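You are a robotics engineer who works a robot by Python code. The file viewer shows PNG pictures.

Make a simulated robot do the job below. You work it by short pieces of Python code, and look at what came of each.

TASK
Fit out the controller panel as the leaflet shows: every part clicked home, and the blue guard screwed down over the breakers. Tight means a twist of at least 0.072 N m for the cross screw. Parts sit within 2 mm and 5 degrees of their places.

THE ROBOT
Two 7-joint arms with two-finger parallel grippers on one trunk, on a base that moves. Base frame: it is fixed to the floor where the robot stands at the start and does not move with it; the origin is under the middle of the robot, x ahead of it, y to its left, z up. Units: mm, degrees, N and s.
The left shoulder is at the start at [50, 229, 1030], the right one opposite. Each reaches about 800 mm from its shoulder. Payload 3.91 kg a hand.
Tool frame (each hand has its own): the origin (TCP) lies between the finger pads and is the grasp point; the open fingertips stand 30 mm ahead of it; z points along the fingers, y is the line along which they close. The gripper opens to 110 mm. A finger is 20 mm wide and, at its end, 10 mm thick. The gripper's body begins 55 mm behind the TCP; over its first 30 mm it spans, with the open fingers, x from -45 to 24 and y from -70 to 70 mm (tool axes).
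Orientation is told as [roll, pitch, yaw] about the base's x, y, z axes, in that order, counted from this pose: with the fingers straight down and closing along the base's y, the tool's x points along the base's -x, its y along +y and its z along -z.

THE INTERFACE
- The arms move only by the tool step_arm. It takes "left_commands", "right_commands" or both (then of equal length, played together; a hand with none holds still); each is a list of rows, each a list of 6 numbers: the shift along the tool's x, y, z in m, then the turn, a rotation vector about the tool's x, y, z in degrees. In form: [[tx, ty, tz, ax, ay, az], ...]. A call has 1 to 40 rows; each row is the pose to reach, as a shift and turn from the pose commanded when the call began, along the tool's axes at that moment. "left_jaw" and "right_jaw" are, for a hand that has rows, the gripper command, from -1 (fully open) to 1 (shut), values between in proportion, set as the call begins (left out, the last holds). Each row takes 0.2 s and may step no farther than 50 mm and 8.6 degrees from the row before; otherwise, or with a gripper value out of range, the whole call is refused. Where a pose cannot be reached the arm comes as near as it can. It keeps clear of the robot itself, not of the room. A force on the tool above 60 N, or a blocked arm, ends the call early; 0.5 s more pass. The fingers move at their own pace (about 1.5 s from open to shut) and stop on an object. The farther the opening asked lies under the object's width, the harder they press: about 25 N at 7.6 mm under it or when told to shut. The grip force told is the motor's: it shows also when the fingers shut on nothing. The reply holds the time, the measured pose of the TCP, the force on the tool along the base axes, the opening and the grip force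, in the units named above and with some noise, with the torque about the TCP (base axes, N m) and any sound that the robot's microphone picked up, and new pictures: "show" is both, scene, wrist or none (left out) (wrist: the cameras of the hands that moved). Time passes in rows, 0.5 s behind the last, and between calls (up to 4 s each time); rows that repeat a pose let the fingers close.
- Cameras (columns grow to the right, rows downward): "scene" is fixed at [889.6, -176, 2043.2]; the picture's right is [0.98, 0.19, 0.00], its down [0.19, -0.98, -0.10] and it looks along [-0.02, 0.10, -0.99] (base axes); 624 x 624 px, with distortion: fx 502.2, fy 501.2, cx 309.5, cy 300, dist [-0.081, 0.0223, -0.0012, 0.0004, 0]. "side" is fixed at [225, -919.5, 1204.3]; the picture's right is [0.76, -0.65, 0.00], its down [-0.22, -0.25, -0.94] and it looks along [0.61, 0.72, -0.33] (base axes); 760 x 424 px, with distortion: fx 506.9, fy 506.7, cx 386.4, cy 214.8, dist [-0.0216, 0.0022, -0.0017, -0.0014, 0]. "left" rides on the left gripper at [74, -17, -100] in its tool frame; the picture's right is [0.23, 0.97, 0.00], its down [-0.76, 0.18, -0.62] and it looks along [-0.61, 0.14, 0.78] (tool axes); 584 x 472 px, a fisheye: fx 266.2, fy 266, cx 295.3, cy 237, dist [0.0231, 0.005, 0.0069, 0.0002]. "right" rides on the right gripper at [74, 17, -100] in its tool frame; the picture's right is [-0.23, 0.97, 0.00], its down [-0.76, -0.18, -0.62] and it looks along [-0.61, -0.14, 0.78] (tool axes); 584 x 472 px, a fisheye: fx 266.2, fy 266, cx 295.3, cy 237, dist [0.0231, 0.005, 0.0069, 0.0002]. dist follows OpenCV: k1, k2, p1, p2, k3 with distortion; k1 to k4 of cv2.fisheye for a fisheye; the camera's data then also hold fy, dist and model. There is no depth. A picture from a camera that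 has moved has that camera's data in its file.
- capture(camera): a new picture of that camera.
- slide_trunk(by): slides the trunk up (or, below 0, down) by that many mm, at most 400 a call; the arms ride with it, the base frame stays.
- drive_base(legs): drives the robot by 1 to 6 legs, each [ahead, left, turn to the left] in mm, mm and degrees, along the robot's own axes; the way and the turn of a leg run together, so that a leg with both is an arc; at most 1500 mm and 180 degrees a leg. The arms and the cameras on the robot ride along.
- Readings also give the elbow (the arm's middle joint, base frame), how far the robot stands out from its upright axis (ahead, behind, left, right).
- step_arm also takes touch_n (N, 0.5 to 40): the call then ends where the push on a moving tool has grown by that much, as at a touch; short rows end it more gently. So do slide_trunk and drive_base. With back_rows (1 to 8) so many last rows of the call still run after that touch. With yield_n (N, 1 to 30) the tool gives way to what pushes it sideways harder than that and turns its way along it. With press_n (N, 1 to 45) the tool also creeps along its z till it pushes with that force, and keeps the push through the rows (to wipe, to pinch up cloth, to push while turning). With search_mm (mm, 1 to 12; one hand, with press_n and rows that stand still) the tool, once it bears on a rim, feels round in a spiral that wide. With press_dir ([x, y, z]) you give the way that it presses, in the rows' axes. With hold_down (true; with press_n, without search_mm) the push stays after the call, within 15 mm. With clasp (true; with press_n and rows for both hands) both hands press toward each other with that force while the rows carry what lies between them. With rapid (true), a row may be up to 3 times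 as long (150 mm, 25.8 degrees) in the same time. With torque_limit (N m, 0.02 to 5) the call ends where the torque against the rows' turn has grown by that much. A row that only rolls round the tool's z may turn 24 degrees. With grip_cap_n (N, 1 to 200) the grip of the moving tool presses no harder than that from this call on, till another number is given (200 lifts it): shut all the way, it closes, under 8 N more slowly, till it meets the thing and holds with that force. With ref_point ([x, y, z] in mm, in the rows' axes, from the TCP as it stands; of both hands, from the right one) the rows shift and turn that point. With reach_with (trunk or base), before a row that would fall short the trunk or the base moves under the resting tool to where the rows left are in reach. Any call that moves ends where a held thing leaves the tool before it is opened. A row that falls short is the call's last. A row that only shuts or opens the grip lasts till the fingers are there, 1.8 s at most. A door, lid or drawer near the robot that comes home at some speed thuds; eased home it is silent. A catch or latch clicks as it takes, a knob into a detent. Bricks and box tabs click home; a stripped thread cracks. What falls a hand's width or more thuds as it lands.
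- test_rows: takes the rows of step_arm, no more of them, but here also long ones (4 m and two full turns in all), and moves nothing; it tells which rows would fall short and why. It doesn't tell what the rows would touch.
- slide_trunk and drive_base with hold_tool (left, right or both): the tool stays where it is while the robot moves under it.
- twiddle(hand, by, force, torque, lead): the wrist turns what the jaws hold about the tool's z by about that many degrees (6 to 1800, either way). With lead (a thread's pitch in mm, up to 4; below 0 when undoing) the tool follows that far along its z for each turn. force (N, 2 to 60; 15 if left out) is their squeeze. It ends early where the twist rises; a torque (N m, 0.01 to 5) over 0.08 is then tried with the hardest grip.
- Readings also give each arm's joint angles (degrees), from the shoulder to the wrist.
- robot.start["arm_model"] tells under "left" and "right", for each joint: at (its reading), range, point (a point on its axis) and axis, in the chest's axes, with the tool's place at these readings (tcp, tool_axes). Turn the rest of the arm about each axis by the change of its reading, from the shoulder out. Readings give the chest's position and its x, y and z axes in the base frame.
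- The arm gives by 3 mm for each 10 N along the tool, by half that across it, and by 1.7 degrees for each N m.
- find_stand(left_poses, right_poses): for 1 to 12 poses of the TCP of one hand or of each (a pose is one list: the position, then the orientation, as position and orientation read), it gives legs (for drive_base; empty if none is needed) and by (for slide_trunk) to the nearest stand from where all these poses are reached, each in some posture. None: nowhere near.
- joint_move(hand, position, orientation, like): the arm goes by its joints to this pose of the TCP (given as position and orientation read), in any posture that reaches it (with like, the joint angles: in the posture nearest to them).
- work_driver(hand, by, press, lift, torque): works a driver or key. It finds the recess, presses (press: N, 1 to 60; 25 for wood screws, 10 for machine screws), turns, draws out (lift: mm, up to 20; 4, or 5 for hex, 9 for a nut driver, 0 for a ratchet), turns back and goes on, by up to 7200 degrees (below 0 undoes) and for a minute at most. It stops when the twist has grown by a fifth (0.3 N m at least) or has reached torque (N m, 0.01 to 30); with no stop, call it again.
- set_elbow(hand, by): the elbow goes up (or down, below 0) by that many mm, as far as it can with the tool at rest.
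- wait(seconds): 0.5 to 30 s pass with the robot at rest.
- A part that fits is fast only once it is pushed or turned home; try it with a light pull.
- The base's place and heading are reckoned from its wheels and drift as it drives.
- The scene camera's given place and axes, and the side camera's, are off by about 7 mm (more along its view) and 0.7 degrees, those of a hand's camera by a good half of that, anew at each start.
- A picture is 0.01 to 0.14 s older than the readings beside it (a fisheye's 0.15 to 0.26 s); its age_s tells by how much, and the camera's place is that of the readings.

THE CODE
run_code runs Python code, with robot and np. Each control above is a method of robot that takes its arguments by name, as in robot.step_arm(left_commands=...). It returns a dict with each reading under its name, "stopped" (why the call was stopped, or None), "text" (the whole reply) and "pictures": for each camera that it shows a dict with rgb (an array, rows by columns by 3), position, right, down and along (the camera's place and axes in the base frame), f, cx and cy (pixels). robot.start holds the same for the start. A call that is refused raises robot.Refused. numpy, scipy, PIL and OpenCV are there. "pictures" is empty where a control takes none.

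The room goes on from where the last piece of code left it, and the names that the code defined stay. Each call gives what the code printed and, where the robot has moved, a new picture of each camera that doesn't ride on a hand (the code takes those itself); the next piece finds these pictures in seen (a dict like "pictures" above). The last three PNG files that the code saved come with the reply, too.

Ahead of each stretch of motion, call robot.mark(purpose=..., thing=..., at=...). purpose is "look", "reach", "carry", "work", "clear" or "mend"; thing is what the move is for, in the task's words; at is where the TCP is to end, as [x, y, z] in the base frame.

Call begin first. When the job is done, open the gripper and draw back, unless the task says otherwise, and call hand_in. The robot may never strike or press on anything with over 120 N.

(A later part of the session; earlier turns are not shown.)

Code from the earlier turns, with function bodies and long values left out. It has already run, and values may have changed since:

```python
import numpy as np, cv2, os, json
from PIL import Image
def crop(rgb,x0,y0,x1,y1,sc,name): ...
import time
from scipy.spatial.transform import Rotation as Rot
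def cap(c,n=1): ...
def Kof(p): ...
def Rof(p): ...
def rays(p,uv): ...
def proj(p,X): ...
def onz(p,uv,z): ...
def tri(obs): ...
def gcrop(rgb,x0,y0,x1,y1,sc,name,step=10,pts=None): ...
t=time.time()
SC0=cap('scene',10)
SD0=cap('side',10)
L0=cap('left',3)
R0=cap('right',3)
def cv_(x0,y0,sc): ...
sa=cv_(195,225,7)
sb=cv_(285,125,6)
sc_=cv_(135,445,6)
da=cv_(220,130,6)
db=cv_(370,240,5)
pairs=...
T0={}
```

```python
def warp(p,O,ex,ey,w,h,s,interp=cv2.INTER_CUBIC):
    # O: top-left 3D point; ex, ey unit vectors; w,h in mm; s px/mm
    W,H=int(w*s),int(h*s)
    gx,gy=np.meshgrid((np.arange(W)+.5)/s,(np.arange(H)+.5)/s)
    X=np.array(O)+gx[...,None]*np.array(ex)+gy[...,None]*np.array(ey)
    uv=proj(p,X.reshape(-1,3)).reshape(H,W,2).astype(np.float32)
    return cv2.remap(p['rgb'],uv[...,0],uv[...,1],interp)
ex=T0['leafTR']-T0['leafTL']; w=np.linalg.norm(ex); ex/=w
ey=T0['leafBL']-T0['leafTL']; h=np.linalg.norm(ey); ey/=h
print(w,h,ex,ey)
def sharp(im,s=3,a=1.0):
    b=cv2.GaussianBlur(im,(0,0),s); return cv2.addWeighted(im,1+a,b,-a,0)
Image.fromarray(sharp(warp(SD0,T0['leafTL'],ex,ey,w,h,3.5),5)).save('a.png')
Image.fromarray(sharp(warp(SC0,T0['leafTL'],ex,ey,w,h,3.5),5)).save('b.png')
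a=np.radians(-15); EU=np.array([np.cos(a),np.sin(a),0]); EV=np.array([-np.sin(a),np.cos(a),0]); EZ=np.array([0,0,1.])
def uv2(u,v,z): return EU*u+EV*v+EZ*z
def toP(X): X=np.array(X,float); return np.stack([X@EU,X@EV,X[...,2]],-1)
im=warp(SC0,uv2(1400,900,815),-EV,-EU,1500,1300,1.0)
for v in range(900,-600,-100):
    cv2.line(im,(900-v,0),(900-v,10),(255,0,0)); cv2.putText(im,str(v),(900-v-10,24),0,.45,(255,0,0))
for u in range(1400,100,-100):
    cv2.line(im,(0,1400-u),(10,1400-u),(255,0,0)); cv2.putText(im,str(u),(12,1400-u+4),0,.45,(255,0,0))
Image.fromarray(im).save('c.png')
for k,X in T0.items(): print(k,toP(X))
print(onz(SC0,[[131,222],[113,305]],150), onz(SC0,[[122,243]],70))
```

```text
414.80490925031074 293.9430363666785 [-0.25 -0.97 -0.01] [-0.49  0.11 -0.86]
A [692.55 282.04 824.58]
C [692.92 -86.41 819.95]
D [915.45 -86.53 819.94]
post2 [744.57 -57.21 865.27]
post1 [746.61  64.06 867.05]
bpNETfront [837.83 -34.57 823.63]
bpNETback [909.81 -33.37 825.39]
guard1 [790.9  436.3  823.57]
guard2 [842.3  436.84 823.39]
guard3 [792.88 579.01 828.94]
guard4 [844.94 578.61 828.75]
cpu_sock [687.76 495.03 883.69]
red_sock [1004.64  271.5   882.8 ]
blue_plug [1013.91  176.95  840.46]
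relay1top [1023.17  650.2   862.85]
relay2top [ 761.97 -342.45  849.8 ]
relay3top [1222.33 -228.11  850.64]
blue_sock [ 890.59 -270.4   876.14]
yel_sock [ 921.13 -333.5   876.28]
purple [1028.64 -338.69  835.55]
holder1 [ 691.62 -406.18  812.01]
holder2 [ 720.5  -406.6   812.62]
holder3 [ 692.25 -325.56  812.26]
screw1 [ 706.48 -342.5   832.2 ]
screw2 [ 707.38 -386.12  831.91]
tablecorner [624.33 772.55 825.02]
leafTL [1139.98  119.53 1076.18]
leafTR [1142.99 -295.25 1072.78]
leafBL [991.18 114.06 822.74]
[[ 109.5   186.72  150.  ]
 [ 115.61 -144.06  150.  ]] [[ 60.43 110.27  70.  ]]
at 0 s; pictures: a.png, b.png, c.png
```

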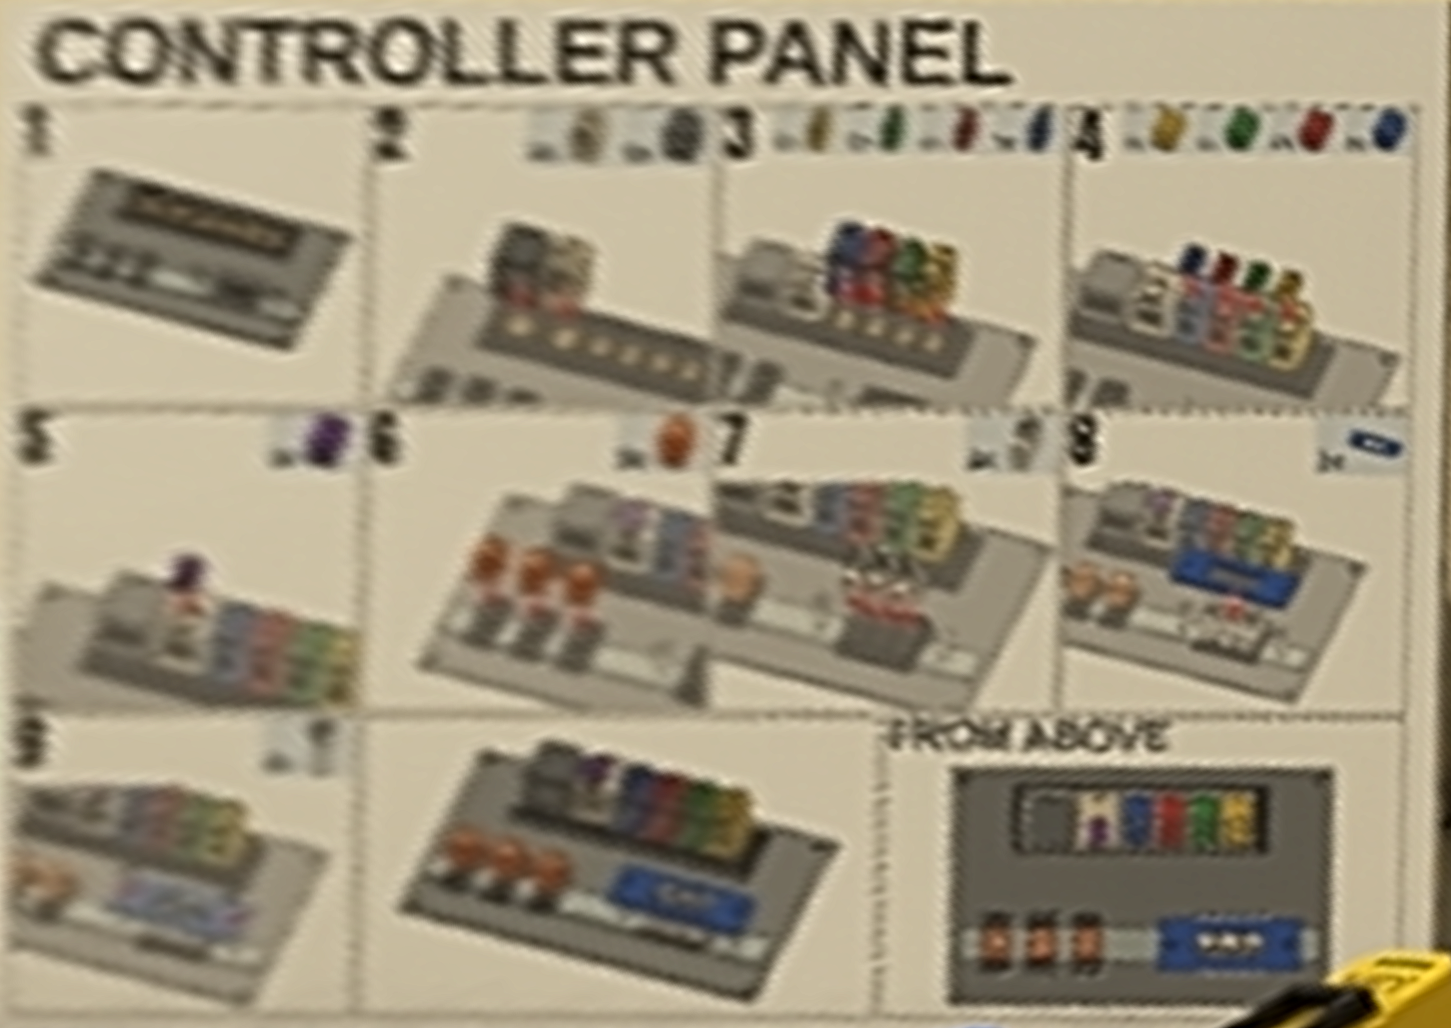

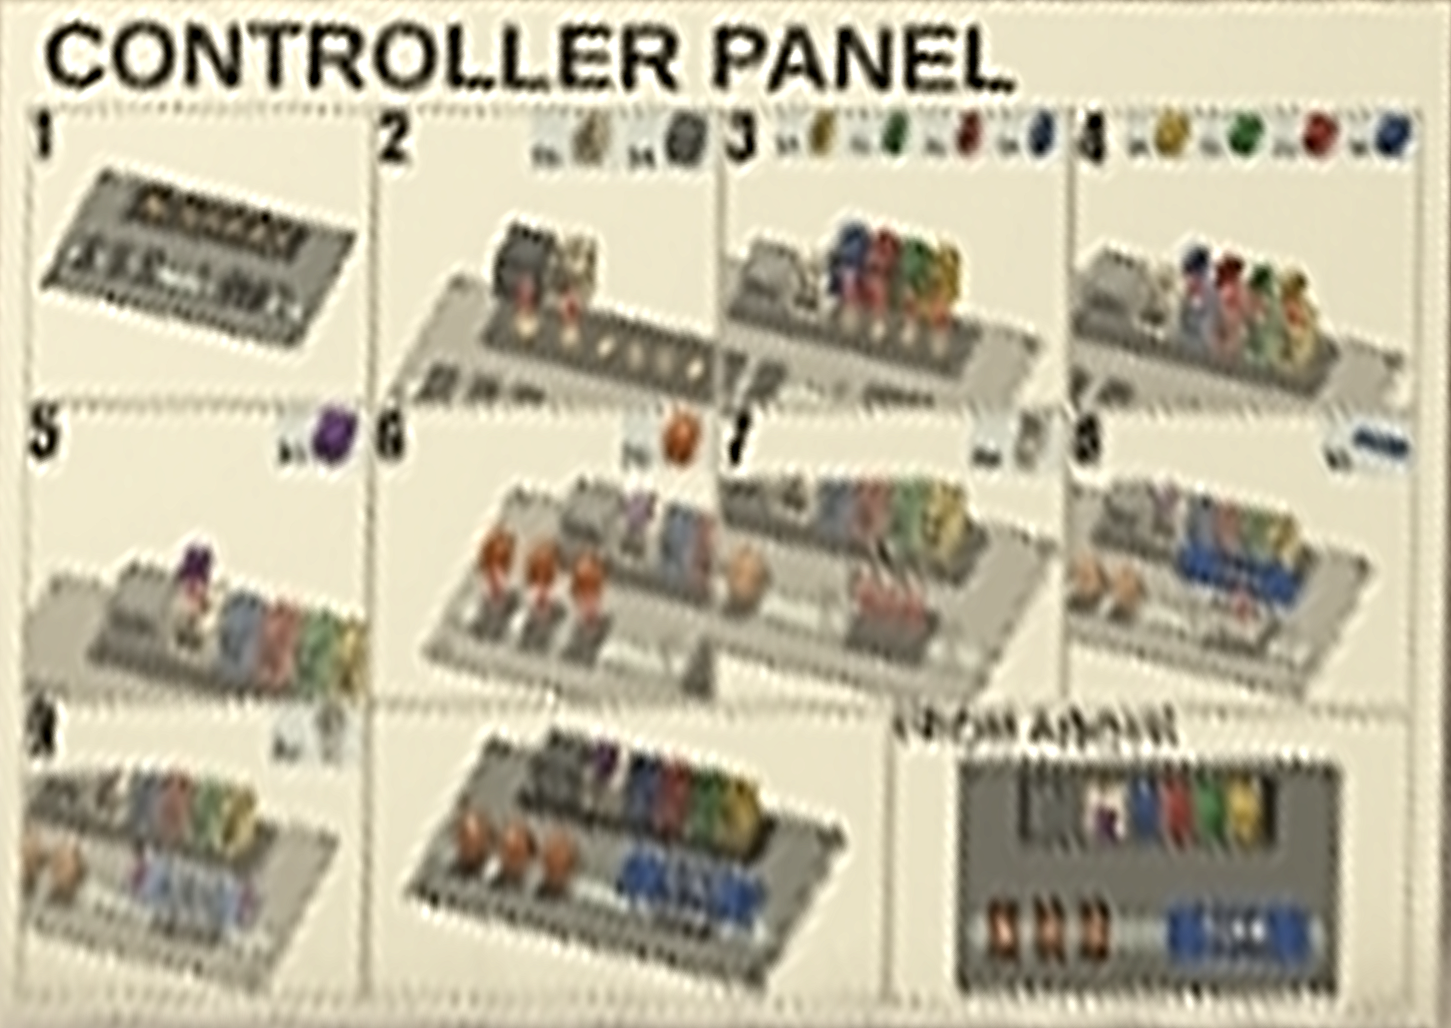

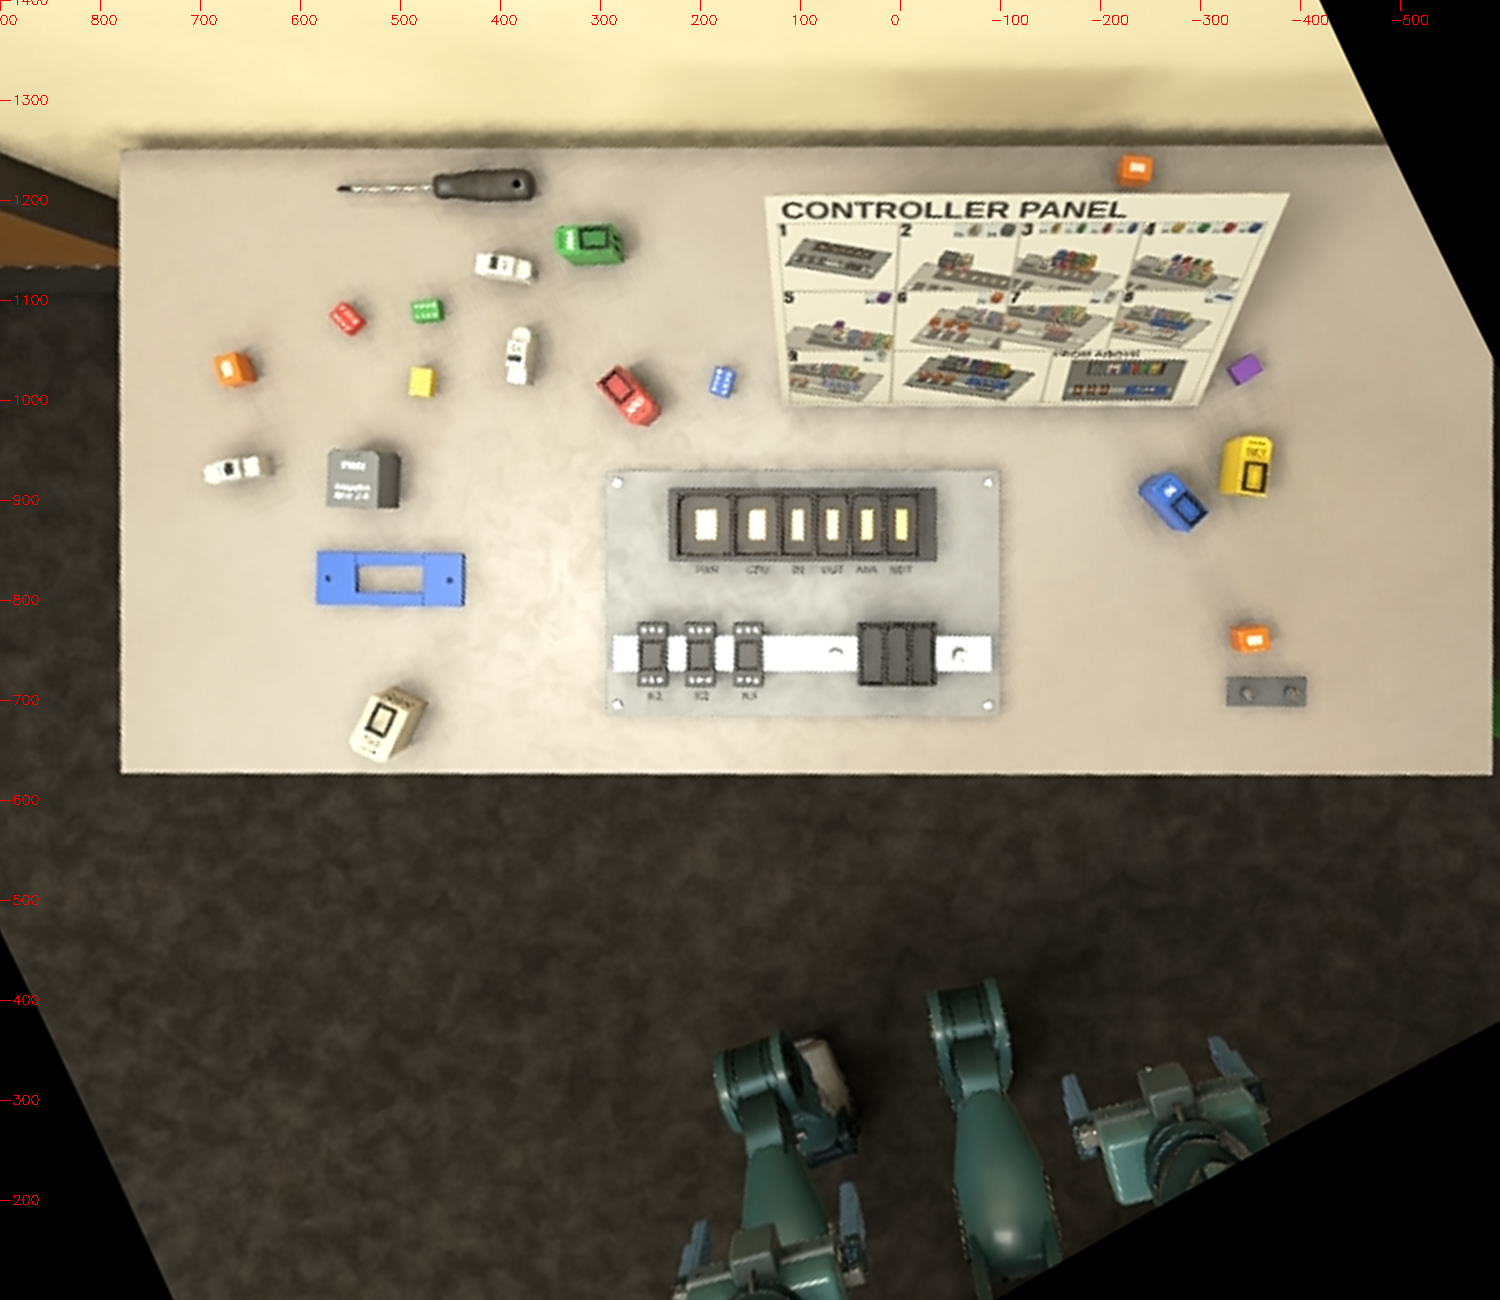

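```python
R0m=np.diag([-1.,1,-1])
def Rori(o): return Rot.from_euler('xyz',o,degrees=True).as_matrix()@R0m
def oriR(R): return Rot.from_matrix(R@R0m).as_euler('xyz',degrees=True)
def Rz(a): return Rot.from_euler('z',a,degrees=True).as_matrix()
def Ry(a): return Rot.from_euler('y',a,degrees=True).as_matrix()
def Rx(a): return Rot.from_euler('x',a,degrees=True).as_matrix()
r=robot.capture(camera='left'); print(r['text'], r['taken'])
for i in range(4):
    p=robot.capture(camera='left')['pictures']['left']; print(p['position'],np.round(p['along'],4).tolist(),np.round(p['right'],4).tolist())
def fs(l=None,r=None):
    kw={}
    if l: kw['left_poses']=[[float(x) for x in list(uv2(*p[:3]))+list(oriR(Rz(-15)@Rori(p[3:])))] for p in l]
    if r: kw['right_poses']=[[float(x) for x in list(uv2(*p[:3]))+list(oriR(Rz(-15)@Rori(p[3:])))] for p in r]
    return robot.find_stand(**kw)
for nm,l,r in [('green',[[1150,305,880,0,0,0]],None),('relay3',None,[[1222,-228,860,0,0,90]]),('driver',[[1210,400,850,0,0,90]],None),('bays',[[875,192,880,0,0,-90],[875,-2,880,0,0,-90]],[[875,100,880,0,0,90]])]:
    o=fs(l,r); print(nm,{k:v for k,v in o.items() if k!='pictures'})
```

```text
taken 
[ 278.4   11.8 1195.5] [0.6069, 0.1412, -0.7822] [-0.2263, 0.974, 0.0002]
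[ 278.4   11.8 1195.5] [0.6069, 0.1412, -0.7822] [-0.2263, 0.974, 0.0002]
[ 278.4   11.8 1195.5] [0.6069, 0.1412, -0.7822] [-0.2263, 0.974, 0.0002]
[ 278.4   11.8 1195.5] [0.6069, 0.1412, -0.7822] [-0.2263, 0.974, 0.0002]
green {'stopped': None, 'text': 'legs: [[450.0, 75.0, 0.0], [0.0, 0.0, -90.0]]\nby: 0.0', 'legs': [[450.0, 75.0, 0.0], [0.0, 0.0, -90.0]], 'by': 0.0}
relay3 {'stopped': None, 'text': 'legs: [[375.0, -225.0, 0.0], [0.0, 0.0, 60.0]]\nby: 0.0', 'legs': [[375.0, -225.0, 0.0], [0.0, 0.0, 60.0]], 'by': 0.0}
driver {'stopped': None, 'text': 'legs: [[525.0, 375.0, 0.0], [0.0, 0.0, -90.0]]\nby: 0.0', 'legs': [[525.0, 375.0, 0.0], [0.0, 0.0, -90.0]], 'by': 0.0}
bays {'stopped': None, 'text': 'legs: [[450.0, -75.0, 0.0], [0.0, 0.0, -15.0]]\nby: 0.0', 'legs': [[450.0, -75.0, 0.0], [0.0, 0.0, -15.0]], 'by': 0.0}
at 0 s; pictures: scene, side
```

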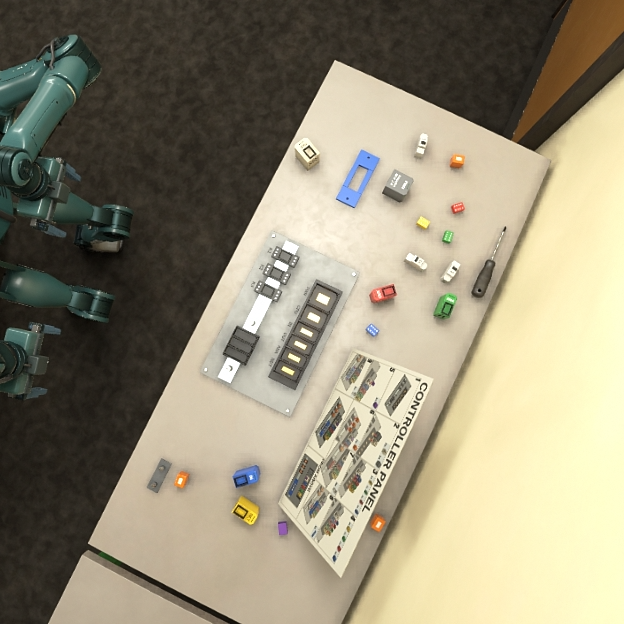

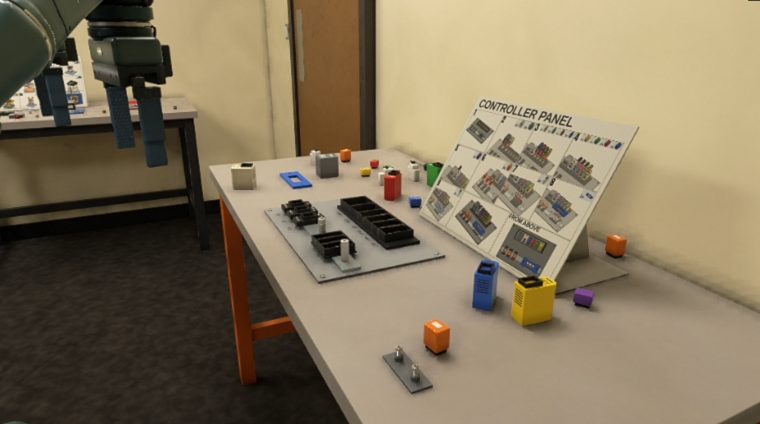

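```python
def stand_of(o,cur=(-4.8,-2.3,-0.2)):
    if not o.get('legs') and o.get('legs')!=[]: return None
    x,y,h=cur
    for a,l,t in o['legs']:
        c,s=np.cos(np.radians(h)),np.sin(np.radians(h)); x+=a*c-l*s; y+=a*s+l*c; h+=t
    return np.r_[toP([x,y,0])[:2],h+15,o['by']]
t=time.time()
for U in (1040,1070,1100,1130):
    for v in (100,380):
        o=fs([[U,v+229,880,0,0,0]],[[U,v-229,880,0,0,0]]); print(U,v,o['text'].replace('\n',' '),stand_of(o),round(time.time()-t))
```

```text
1040 100 legs: [[525.0, 75.0, 0.0], [0.0, 0.0, -15.0]] by: 0.0 [484.38 203.16  -0.2    0.  ] 0
1040 380 legs: [[600.0, 300.0, 0.0], [0.0, 0.0, -15.0]] by: 0.0 [499.42 439.85  -0.2    0.  ] 1
1070 100 legs: [[525.0, 75.0, 0.0], [0.0, 0.0, -15.0]] by: 0.0 [484.38 203.16  -0.2    0.  ] 1
1070 380 legs: [[600.0, 300.0, 0.0], [0.0, 0.0, -15.0]] by: 0.0 [499.42 439.85  -0.2    0.  ] 1
1100 100 legs: [[525.0, 75.0, 0.0], [0.0, 0.0, -15.0]] by: 0.0 [484.38 203.16  -0.2    0.  ] 2
1100 380 legs: [[600.0, 300.0, 0.0], [0.0, 0.0, -15.0]] by: 0.0 [499.42 439.85  -0.2    0.  ] 2
1130 100 legs: None by: None None 2
1130 380 legs: None by: None None 3
at 0 s; pictures: scene, side
```

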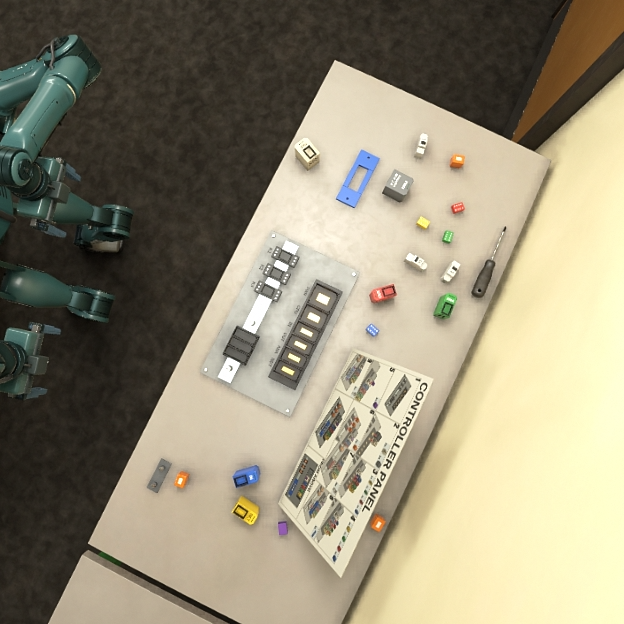

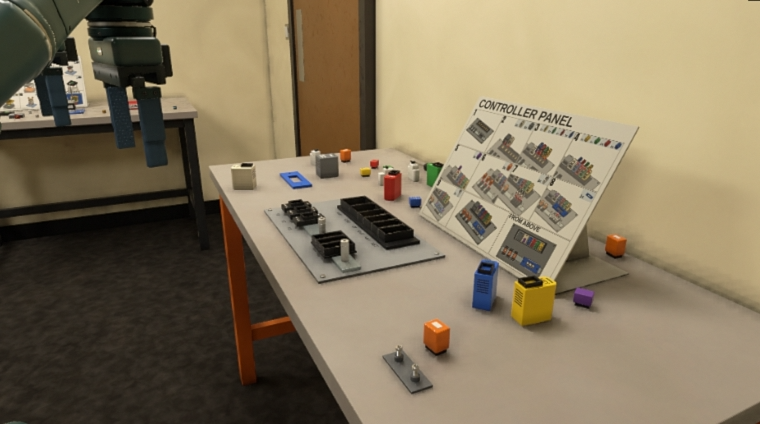

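```python
AM=robot.start['arm_model']
def fk(hand,q,full=False):
    m=AM[hand]; R=np.eye(3); t=np.zeros(3); pts=[]; axs=[]
    for i in range(7):
        p=np.array(m['point'][i]); a=np.array(m['axis'][i],float); a/=np.linalg.norm(a)
        pts.append(R@p+t); axs.append(R@a)
        Ri=Rot.from_rotvec(a*np.radians(q[i]-m['at'][i])).as_matrix()
        t=R@(p-Ri@p)+t; R=R@Ri
    P=R@np.array(m['tcp'])+t; Rt=R@np.array(m['tool_axes']).T
    return (P,Rt,np.array(pts),np.array(axs)) if full else (P,Rt)
def ik(hand,P,R,q0,it=60):
    q=np.array(q0,float); rg=np.array(AM[hand]['range'])
    for k in range(it):
        p,r,pts,axs=fk(hand,q,True)
        e=np.r_[(P-p)/200,Rot.from_matrix(R@r.T).as_rotvec()]
        if np.linalg.norm(e)<1e-3: break
        J=np.vstack([np.cross(axs,p-pts).T/200,axs.T])
        W=np.ones(7)
        for _ in range(3):
            Jw=J*W; dq=W*(Jw.T@np.linalg.solve(Jw@Jw.T+1e-3*np.eye(6),e))
            bad=((q<=rg[:,0]+2.01)&(dq<0))|((q>=rg[:,1]-2.01)&(dq>0))
            if not bad.any(): break
            W[bad]=0
        dq=np.degrees(dq); dq*=min(1,15/max(np.abs(dq).max(),1e-9))
        q=np.clip(q+dq,rg[:,0]+2,rg[:,1]-2)
    return q,np.linalg.norm(e)
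for h in('left','right'):
    P_,R_,pts,axs=fk(h,np.array([0,0,0,0,0,0,0.]),True); print(h,P_,pts[[1,3,5]],R_)
# straight out from the left shoulder, hand vertical
Pc=np.array(robot.start['left_position']); Rc=Rori(robot.start['left_orientation'])
rows=[list(Rc.T@(np.array([50+d,229,860.])-Pc)/1000)+[0,0,0] for d in (500,560,575,585,595,605,615)]
o=robot.test_rows(left_commands=rows); print(o['text']); print({k:v for k,v in o.items() if k!='text'})
```

```text
left [  50.26  229.08 -800.02] [[  50.    229.      0.  ]
 [  70.04  229.06 -310.05]
 [  50.15  229.08 -610.02]] [[-1.  0.  0.]
 [ 0.  1. -0.]
 [-0. -0. -1.]]
right [  49.93 -229.02 -800.03] [[  50.   -229.      0.  ]
 [  69.91 -228.97 -310.03]
 [  49.96 -228.99 -610.03]] [[-1. -0. -0.]
 [-0.  1.  0.]
 [ 0.  0. -1.]]
left hand would fall short: row 7 (row 7: joint 7 at its end (1 is at the shoulder); short by 5.0 mm and 0.0 degrees; no clear posture reaches the last pose from here; it does with the base 100.0 mm ahead and 0.0 to the left; it does with the tool turned by [0.0, -15.0, 0.0] degrees about the base axes; with reach_with the robot looks for a place from which the rows are in reach)
{'stopped': None, 'left hand would fall short': 'row 7 (row 7: joint 7 at its end (1 is at the shoulder); short by 5.0 mm and 0.0 degrees; no clear posture reaches the last pose from here; it does with the base 100.0 mm ahead and 0.0 to the left; it does with the tool turned by [0.0, -15.0, 0.0] degrees about the base axes; with reach_with the robot looks for a place from which the rows are in reach)', 'pictures': {}}
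at 0 s; pictures: scene, side
```

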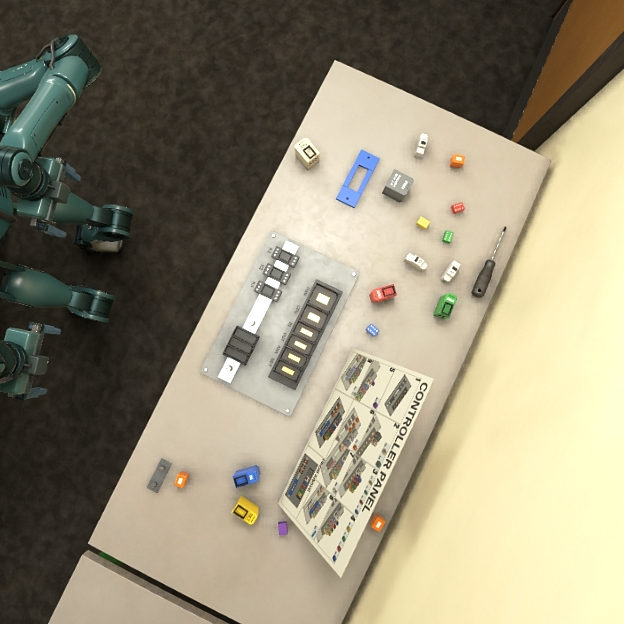

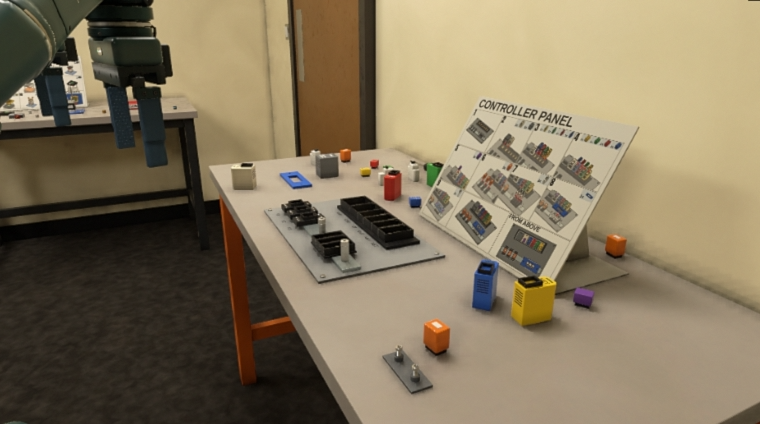

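```python
st=robot.start
HE0={}
for h,p in(('left',L0),('right',R0)):
    Pt=np.array(st[h+'_position']); Rt=Rori(st[h+'_orientation'])
    print(h,Rt.T@(p['position']-Pt)); print(np.round(Rt.T@Rof(p),4).tolist())
    HE0[h]=(Rt.T@(p['position']-Pt),Rt.T@Rof(p))
ims=[]
for h,p in(('left',L0),('right',R0)):
    Pt=np.array(st[h+'_position']); Rt=Rori(st[h+'_orientation'])
    row=[]
    for sg in(-1,1):
        pts=np.array([[x,sg*y,z] for x in(-10,10) for y in(55,65) for z in(30,0)])
        uv=proj(p,Pt+pts@Rt.T); c=uv.mean(0).astype(int)
        gcrop(p['rgb'],c[0]-45,c[1]-35,c[0]+45,c[1]+55,8,'t.png',10,uv); row.append(np.array(Image.open('t.png')))
        print(h,sg,c[0]-45,c[1]-35)
    ims.append(np.hstack(row))
Image.fromarray(np.vstack(ims)).save('a.png'); os.remove('t.png')
gcrop(SC0['rgb'],484,0,624,220,5,'b.png',10)
gcrop(SD0['rgb'],20,0,200,180,6,'c.png',10)
```

```text
left [ 73.03 -17.57 -98.9 ]
[[0.2246, -0.7622, -0.6071], [0.9745, 0.1755, 0.1401], [-0.0002, -0.6231, 0.7822]]
right [ 72.37  16.6  -99.77]
[[-0.2267, -0.7609, -0.6079], [0.974, -0.1778, -0.1407], [-0.0011, -0.624, 0.7814]]
left -1 136 158
left 1 354 199
right -1 147 197
right 1 364 155
at 0 s; pictures: a.png, b.png, c.png
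```

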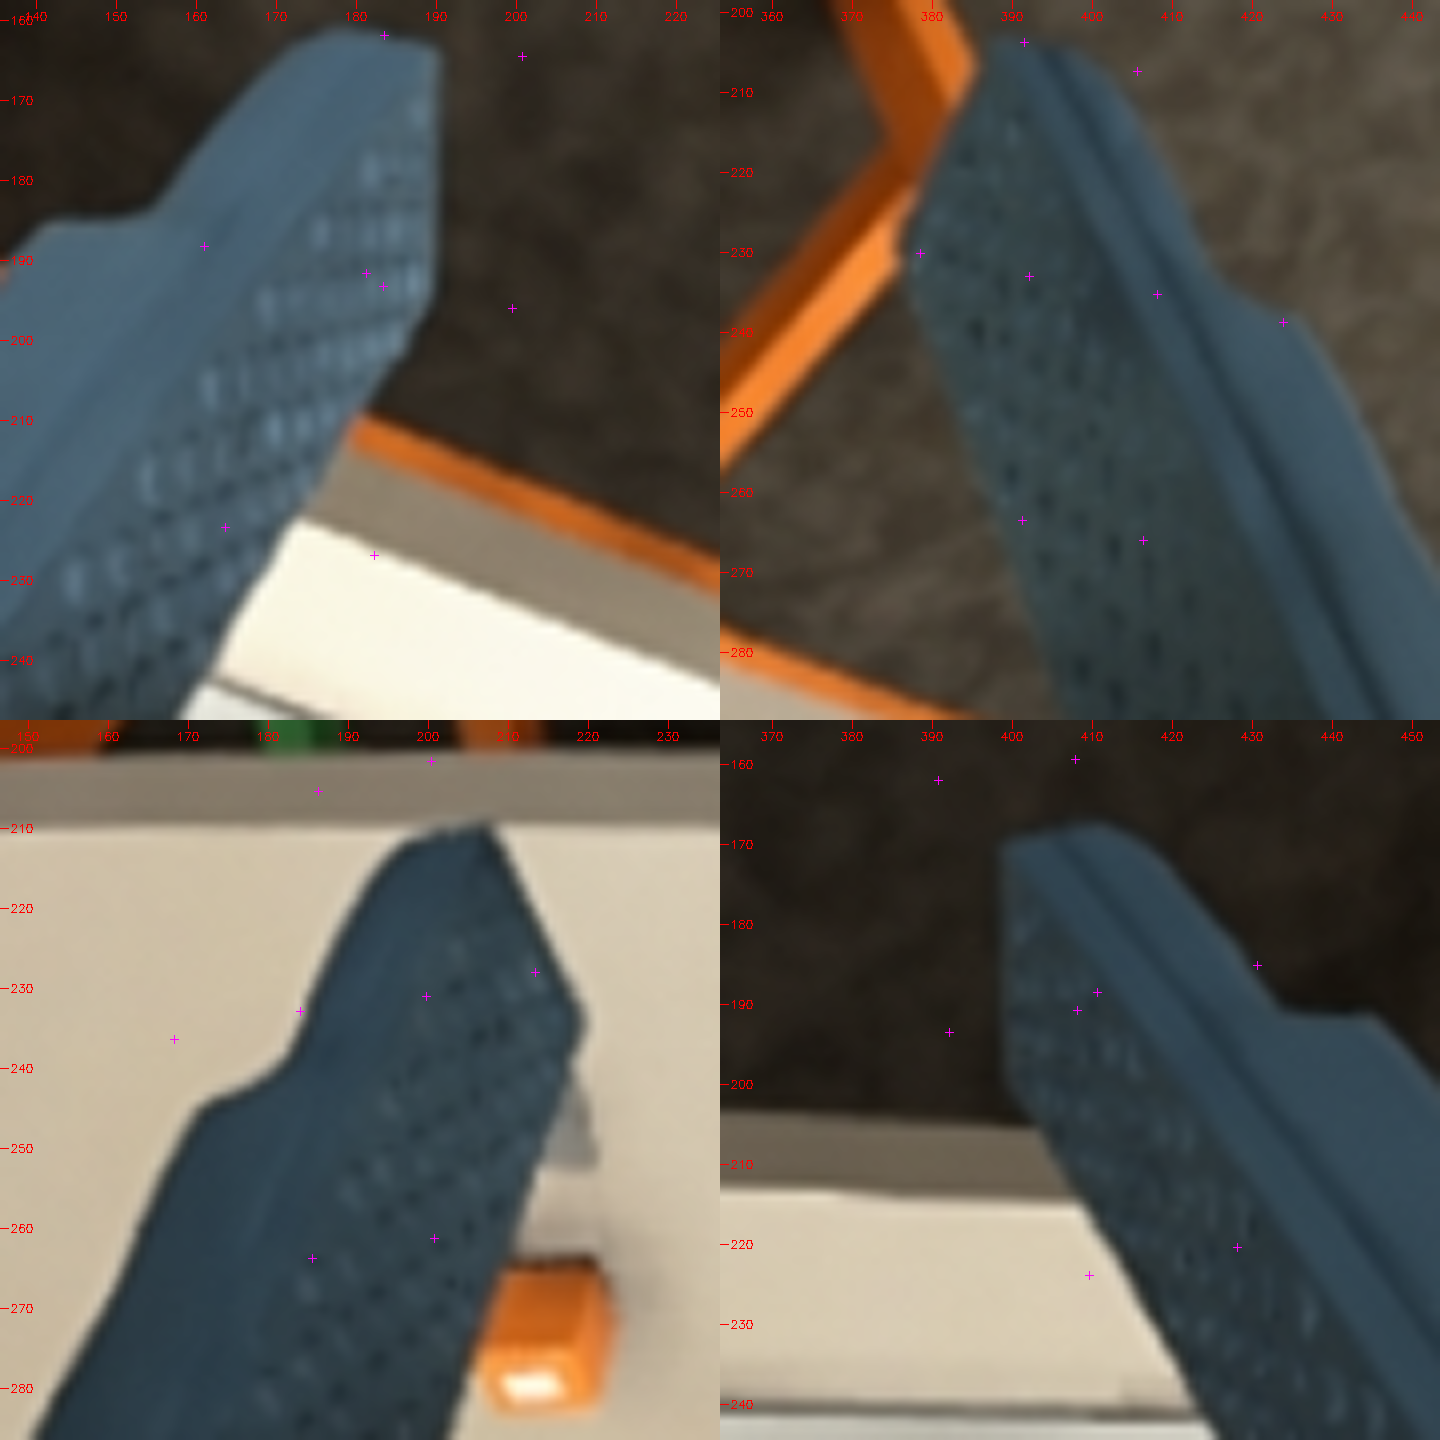

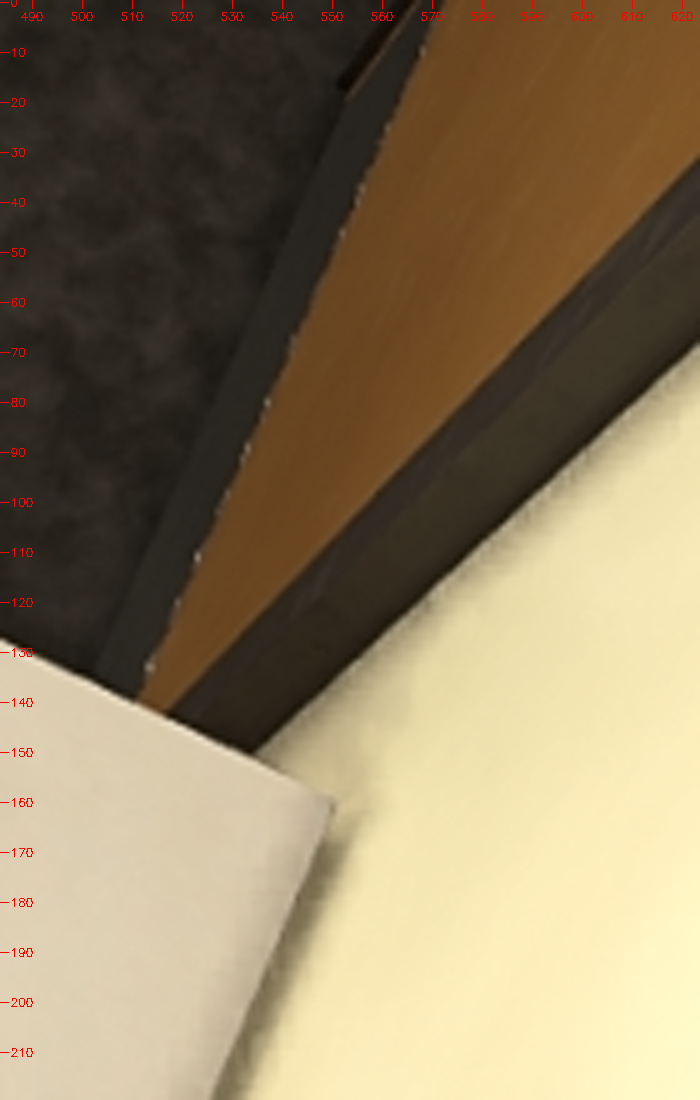

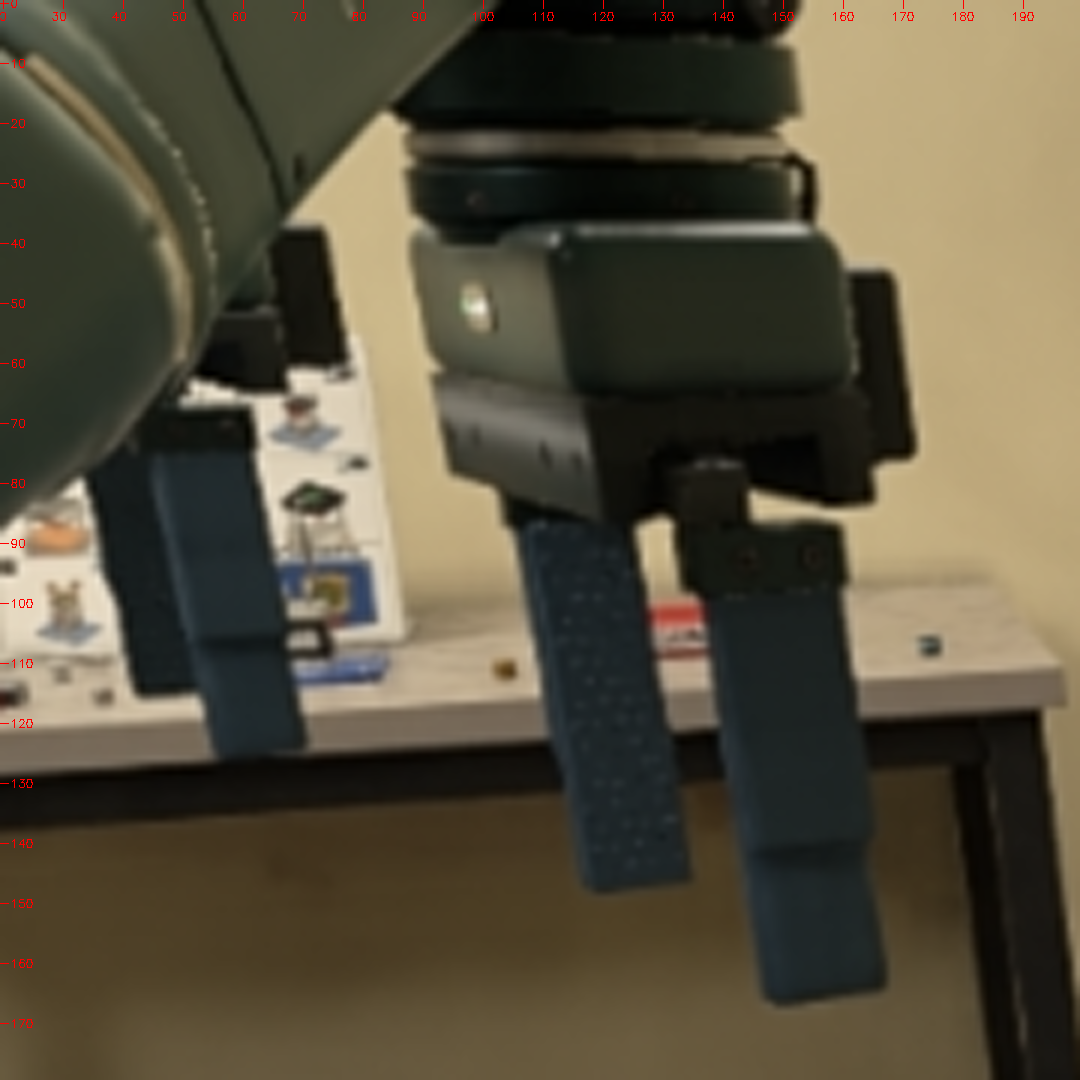

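```python
print(toP(onz(SC0,[[503,133],[552,20]],0)), toP(onz(SC0,[[511,140],[568,10]],100)))
# door frame's vertical edge against the wall
def vert(p,uvs):
    d=rays(p,uvs); n=np.cross(d[0],d[1]); n[2]=0; return n/np.linalg.norm(n), p['position']
n1,p1=vert(SC0,[[535,149.5],[623,68]]); 
d=rays(SD0,[[375.3,140]])[0]; n2=np.array([-d[1],d[0],0]); p2=SD0['position']
xy=np.linalg.solve(np.array([n1[:2],n2[:2]]),[n1@p1,n2@p2]); print('door frame',toP(np.r_[xy,0]))
print('table far edge',toP(onz(SC0,[[550,161],[526,219]],818)))
Lp=[[1150,305,875,0,0,180],[1025,655,865,0,0,90],[1130,395,870,0,0,180],[688,495,875,0,0,-115],[1080,550,855,0,0,130],[875,32,885,0,0,90]]
Rp=[[1028,-339,850,0,0,30],[930,-340,870,0,0,90],[875,142,920,0,0,90],[707,-386,855,0,0,0]]
for l,r in((Lp,Rp),(Lp,Rp[1:]),(Lp,None),(Lp[1:],Rp)):
    o=fs(l,r); print(o['text'].replace('\n',' '),stand_of(o))
for hd in(-15,-30,15,30):
  for U in(470,490,510):
    out=[]
    for v in(100,160,220):
        c,s=np.cos(np.radians(hd)),np.sin(np.radians(hd))
        l=[U+(50+570)*c-229*s,v+620*s+229*c,850,0,0,90]; r=[U+620*c+229*s,v+620*s-229*c,850,0,0,90]
        x=stand_of(fs([l],[r])); out.append(None if x is None else x.round(0).tolist())
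    print(hd,U,out)
```

```text
[[1243.56 1273.43    0.  ]
 [1237.41 1881.51    0.  ]] [[1268.7  1201.21  100.  ]
 [1266.74 1871.12  100.  ]]
door frame [1269.13  973.      0.  ]
table far edge [[1248.58  773.87  818.  ]
 [1251.08  602.5   818.  ]]
legs: None by: None None
legs: None by: None None
legs: [[450.0, 150.0, 0.0], [0.0, 0.0, -90.0]] by: 0.0 [392.71 256.51 -75.2    0.  ]
legs: None by: None None
-15 470 [[450.0, 39.0, -15.0, 0.0], [450.0, 39.0, -15.0, 0.0], [450.0, 39.0, -15.0, 0.0]]
-15 490 [None, None, None]
-15 510 [None, None, None]
-30 470 [[454.0, -270.0, -15.0, 0.0], [454.0, -270.0, -15.0, 0.0], [489.0, -106.0, -0.0, 0.0]]
-30 490 [[454.0, -270.0, -15.0, 0.0], None, None]
-30 510 [None, None, None]
15 470 [None, [446.0, 348.0, 15.0, 0.0], [499.0, 440.0, -0.0, 0.0]]
15 490 [None, None, None]
15 510 [None, None, None]
30 470 [[446.0, 348.0, 15.0, 0.0], [446.0, 348.0, 15.0, 0.0], [427.0, 421.0, 30.0, 0.0]]
30 490 [[427.0, 421.0, 30.0, 0.0], [427.0, 421.0, 30.0, 0.0], [427.0, 421.0, 30.0, 0.0]]
30 510 [[427.0, 421.0, 30.0, 0.0], [427.0, 421.0, 30.0, 0.0], [427.0, 421.0, 30.0, 0.0]]
at 0 s; pictures: scene, side
```

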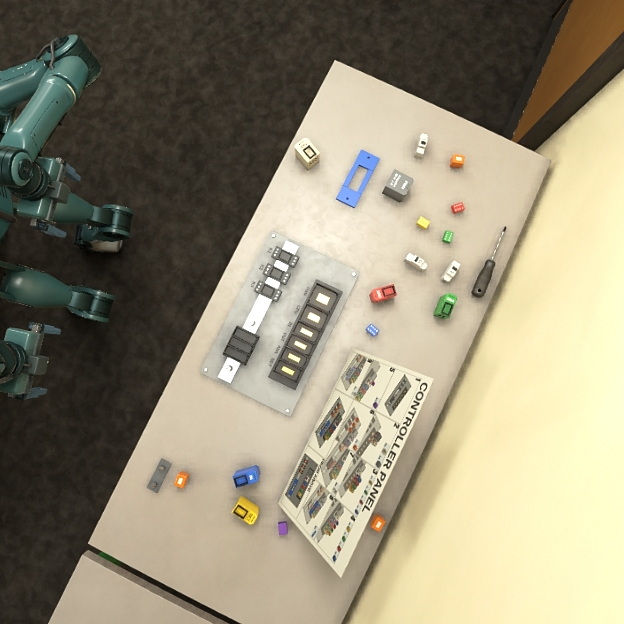

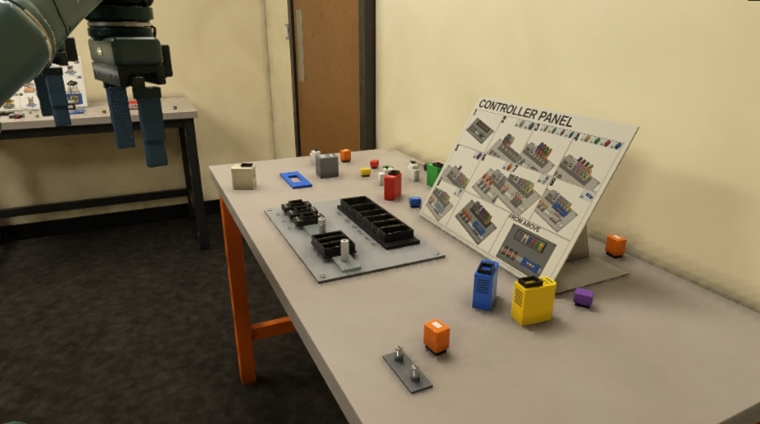

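```python
LAST={}
def upd(o):
    global LAST
    LAST=o; return o
def brief(o,h=None):
    s=[]
    for k,v in o.items():
        if k in('text','pictures'): continue
        if h and (k.startswith('left' if h=='right' else 'right')): continue
        if k in('chest axes','stands out','trunk travel left (down, up)'): continue
        s.append(f'{k}={v}')
    print('; '.join(s))
robot.mark(purpose='reach',thing='grey PWR module',at=[351,30,1166])
o=upd(robot.slide_trunk(by=70)); print(o['text'])
for U in (1085,1100,1115):
    for v in (100,380):
        x=fs([[U,v+229,920,0,0,0]],[[U,v-229,920,0,0,0]]); print(U,v,stand_of(x))
```

```text
clock: 1.4
left_position: [352.1, 29.9, 1166.2]
left_orientation: [0.0, 0.0, 0.1]
left_wrist_force: [-0.3, 0.7, 0.2]
left_torque: [0.01, 0.01, -0.02]
left_grip_width: 110.1
left_gripper_force: 0.1
left_joint angles: [111.8, 16.2, -67.2, 95.0, -64.1, 115.0, -91.0]
left_elbow: [328.8, 295.3, 1220.0]
right_position: [386.6, -286.1, 1161.1]
right_orientation: [0.0, 0.1, -0.1]
right_wrist_force: [0.5, 0.2, -0.3]
right_torque: [0.01, -0.02, 0.01]
right_grip_width: 110.0
right_gripper_force: 0.1
right_joint angles: [127.6, 56.6, -91.3, 99.9, 117.3, -115.2, 49.3]
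right_elbow: [198.5, -480.5, 1216.7]
trunk travel left (down, up): [-320.0, 183.0]
robot x, y, heading: [-4.8, -2.3, -0.2]
stands out: [435.0, 295.0, 362.0, 540.0]
chest position: [-0.3, 0.0, 1101.4]
chest axes: [[1.0, 0.0, -0.0002], [0.0, 1.0, 0.0001], [0.0002, -0.0001, 1.0]]
1085 100 [ 484.38  203.16   -0.2  -100.  ]
1085 380 [ 499.42  439.85   -0.2  -100.  ]
1100 100 None
1100 380 [ 499.42  439.85   -0.2  -100.  ]
1115 100 None
1115 380 [ 499.42  439.85   -0.2  -100.  ]
at 1 s; pictures: scene, side
```

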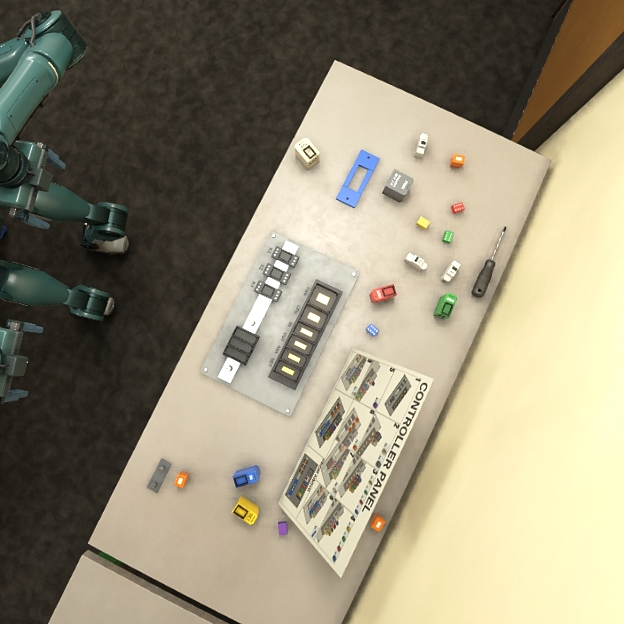

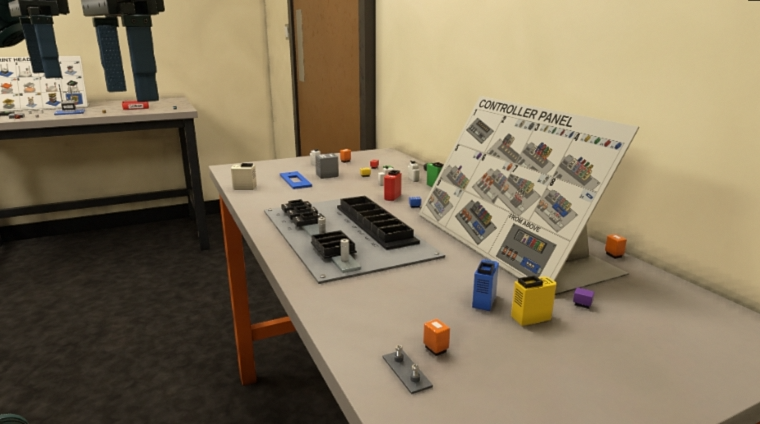

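```python
for z in (920,1060):
  for U in (1000,1020,1040,1060,1080):
    out=[]
    for v in (-100,0,100,200,300):
        x=stand_of(fs([[U,v+229,z,0,0,90]],[[U,v-229,z,0,0,90]])); out.append(None if x is None else x.round(0).astype(int).tolist())
    print(z,U,out)
```

```text
920 1000 [[469, -34, 0, 0], [469, -34, 0, 0], [469, -34, 0, 0], [465, 276, 0, 0], [465, 276, 0, 0]]
920 1020 [[489, -106, 0, -100], [469, -34, 0, 0], [484, 203, 0, -100], [484, 203, 0, -100], [465, 276, 0, 0]]
920 1040 [[489, -106, 0, -100], [469, -34, 0, 0], [484, 203, 0, -100], [484, 203, 0, -100], [465, 276, 0, 0]]
920 1060 [[489, -106, 0, -100], [469, -34, 0, 0], [484, 203, 0, -100], [484, 203, 0, -100], [465, 276, 0, 0]]
920 1080 [[489, -106, 0, -100], [469, -34, 0, 0], [484, 203, 0, -100], [484, 203, 0, -100], [465, 276, 0, 0]]
1060 1000 [[469, -34, 0, 0], [469, -34, 0, 0], [469, -34, 0, 0], [465, 276, 0, 0], [465, 276, 0, 0]]
1060 1020 [[469, -34, 0, 0], [469, -34, 0, 0], [469, -34, 0, 0], [465, 276, 0, 0], [465, 276, 0, 0]]
1060 1040 [[469, -34, 0, 0], [469, -34, 0, 0], [469, -34, 0, 0], [465, 276, 0, 0], [465, 276, 0, 0]]
1060 1060 [[469, -34, 0, 0], [469, -34, 0, 0], [469, -34, 0, 0], [465, 276, 0, 0], [465, 276, 0, 0]]
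1060 1080 [None, [469, -34, 0, 0], None, None, None]
at 1 s; pictures: scene, side
```

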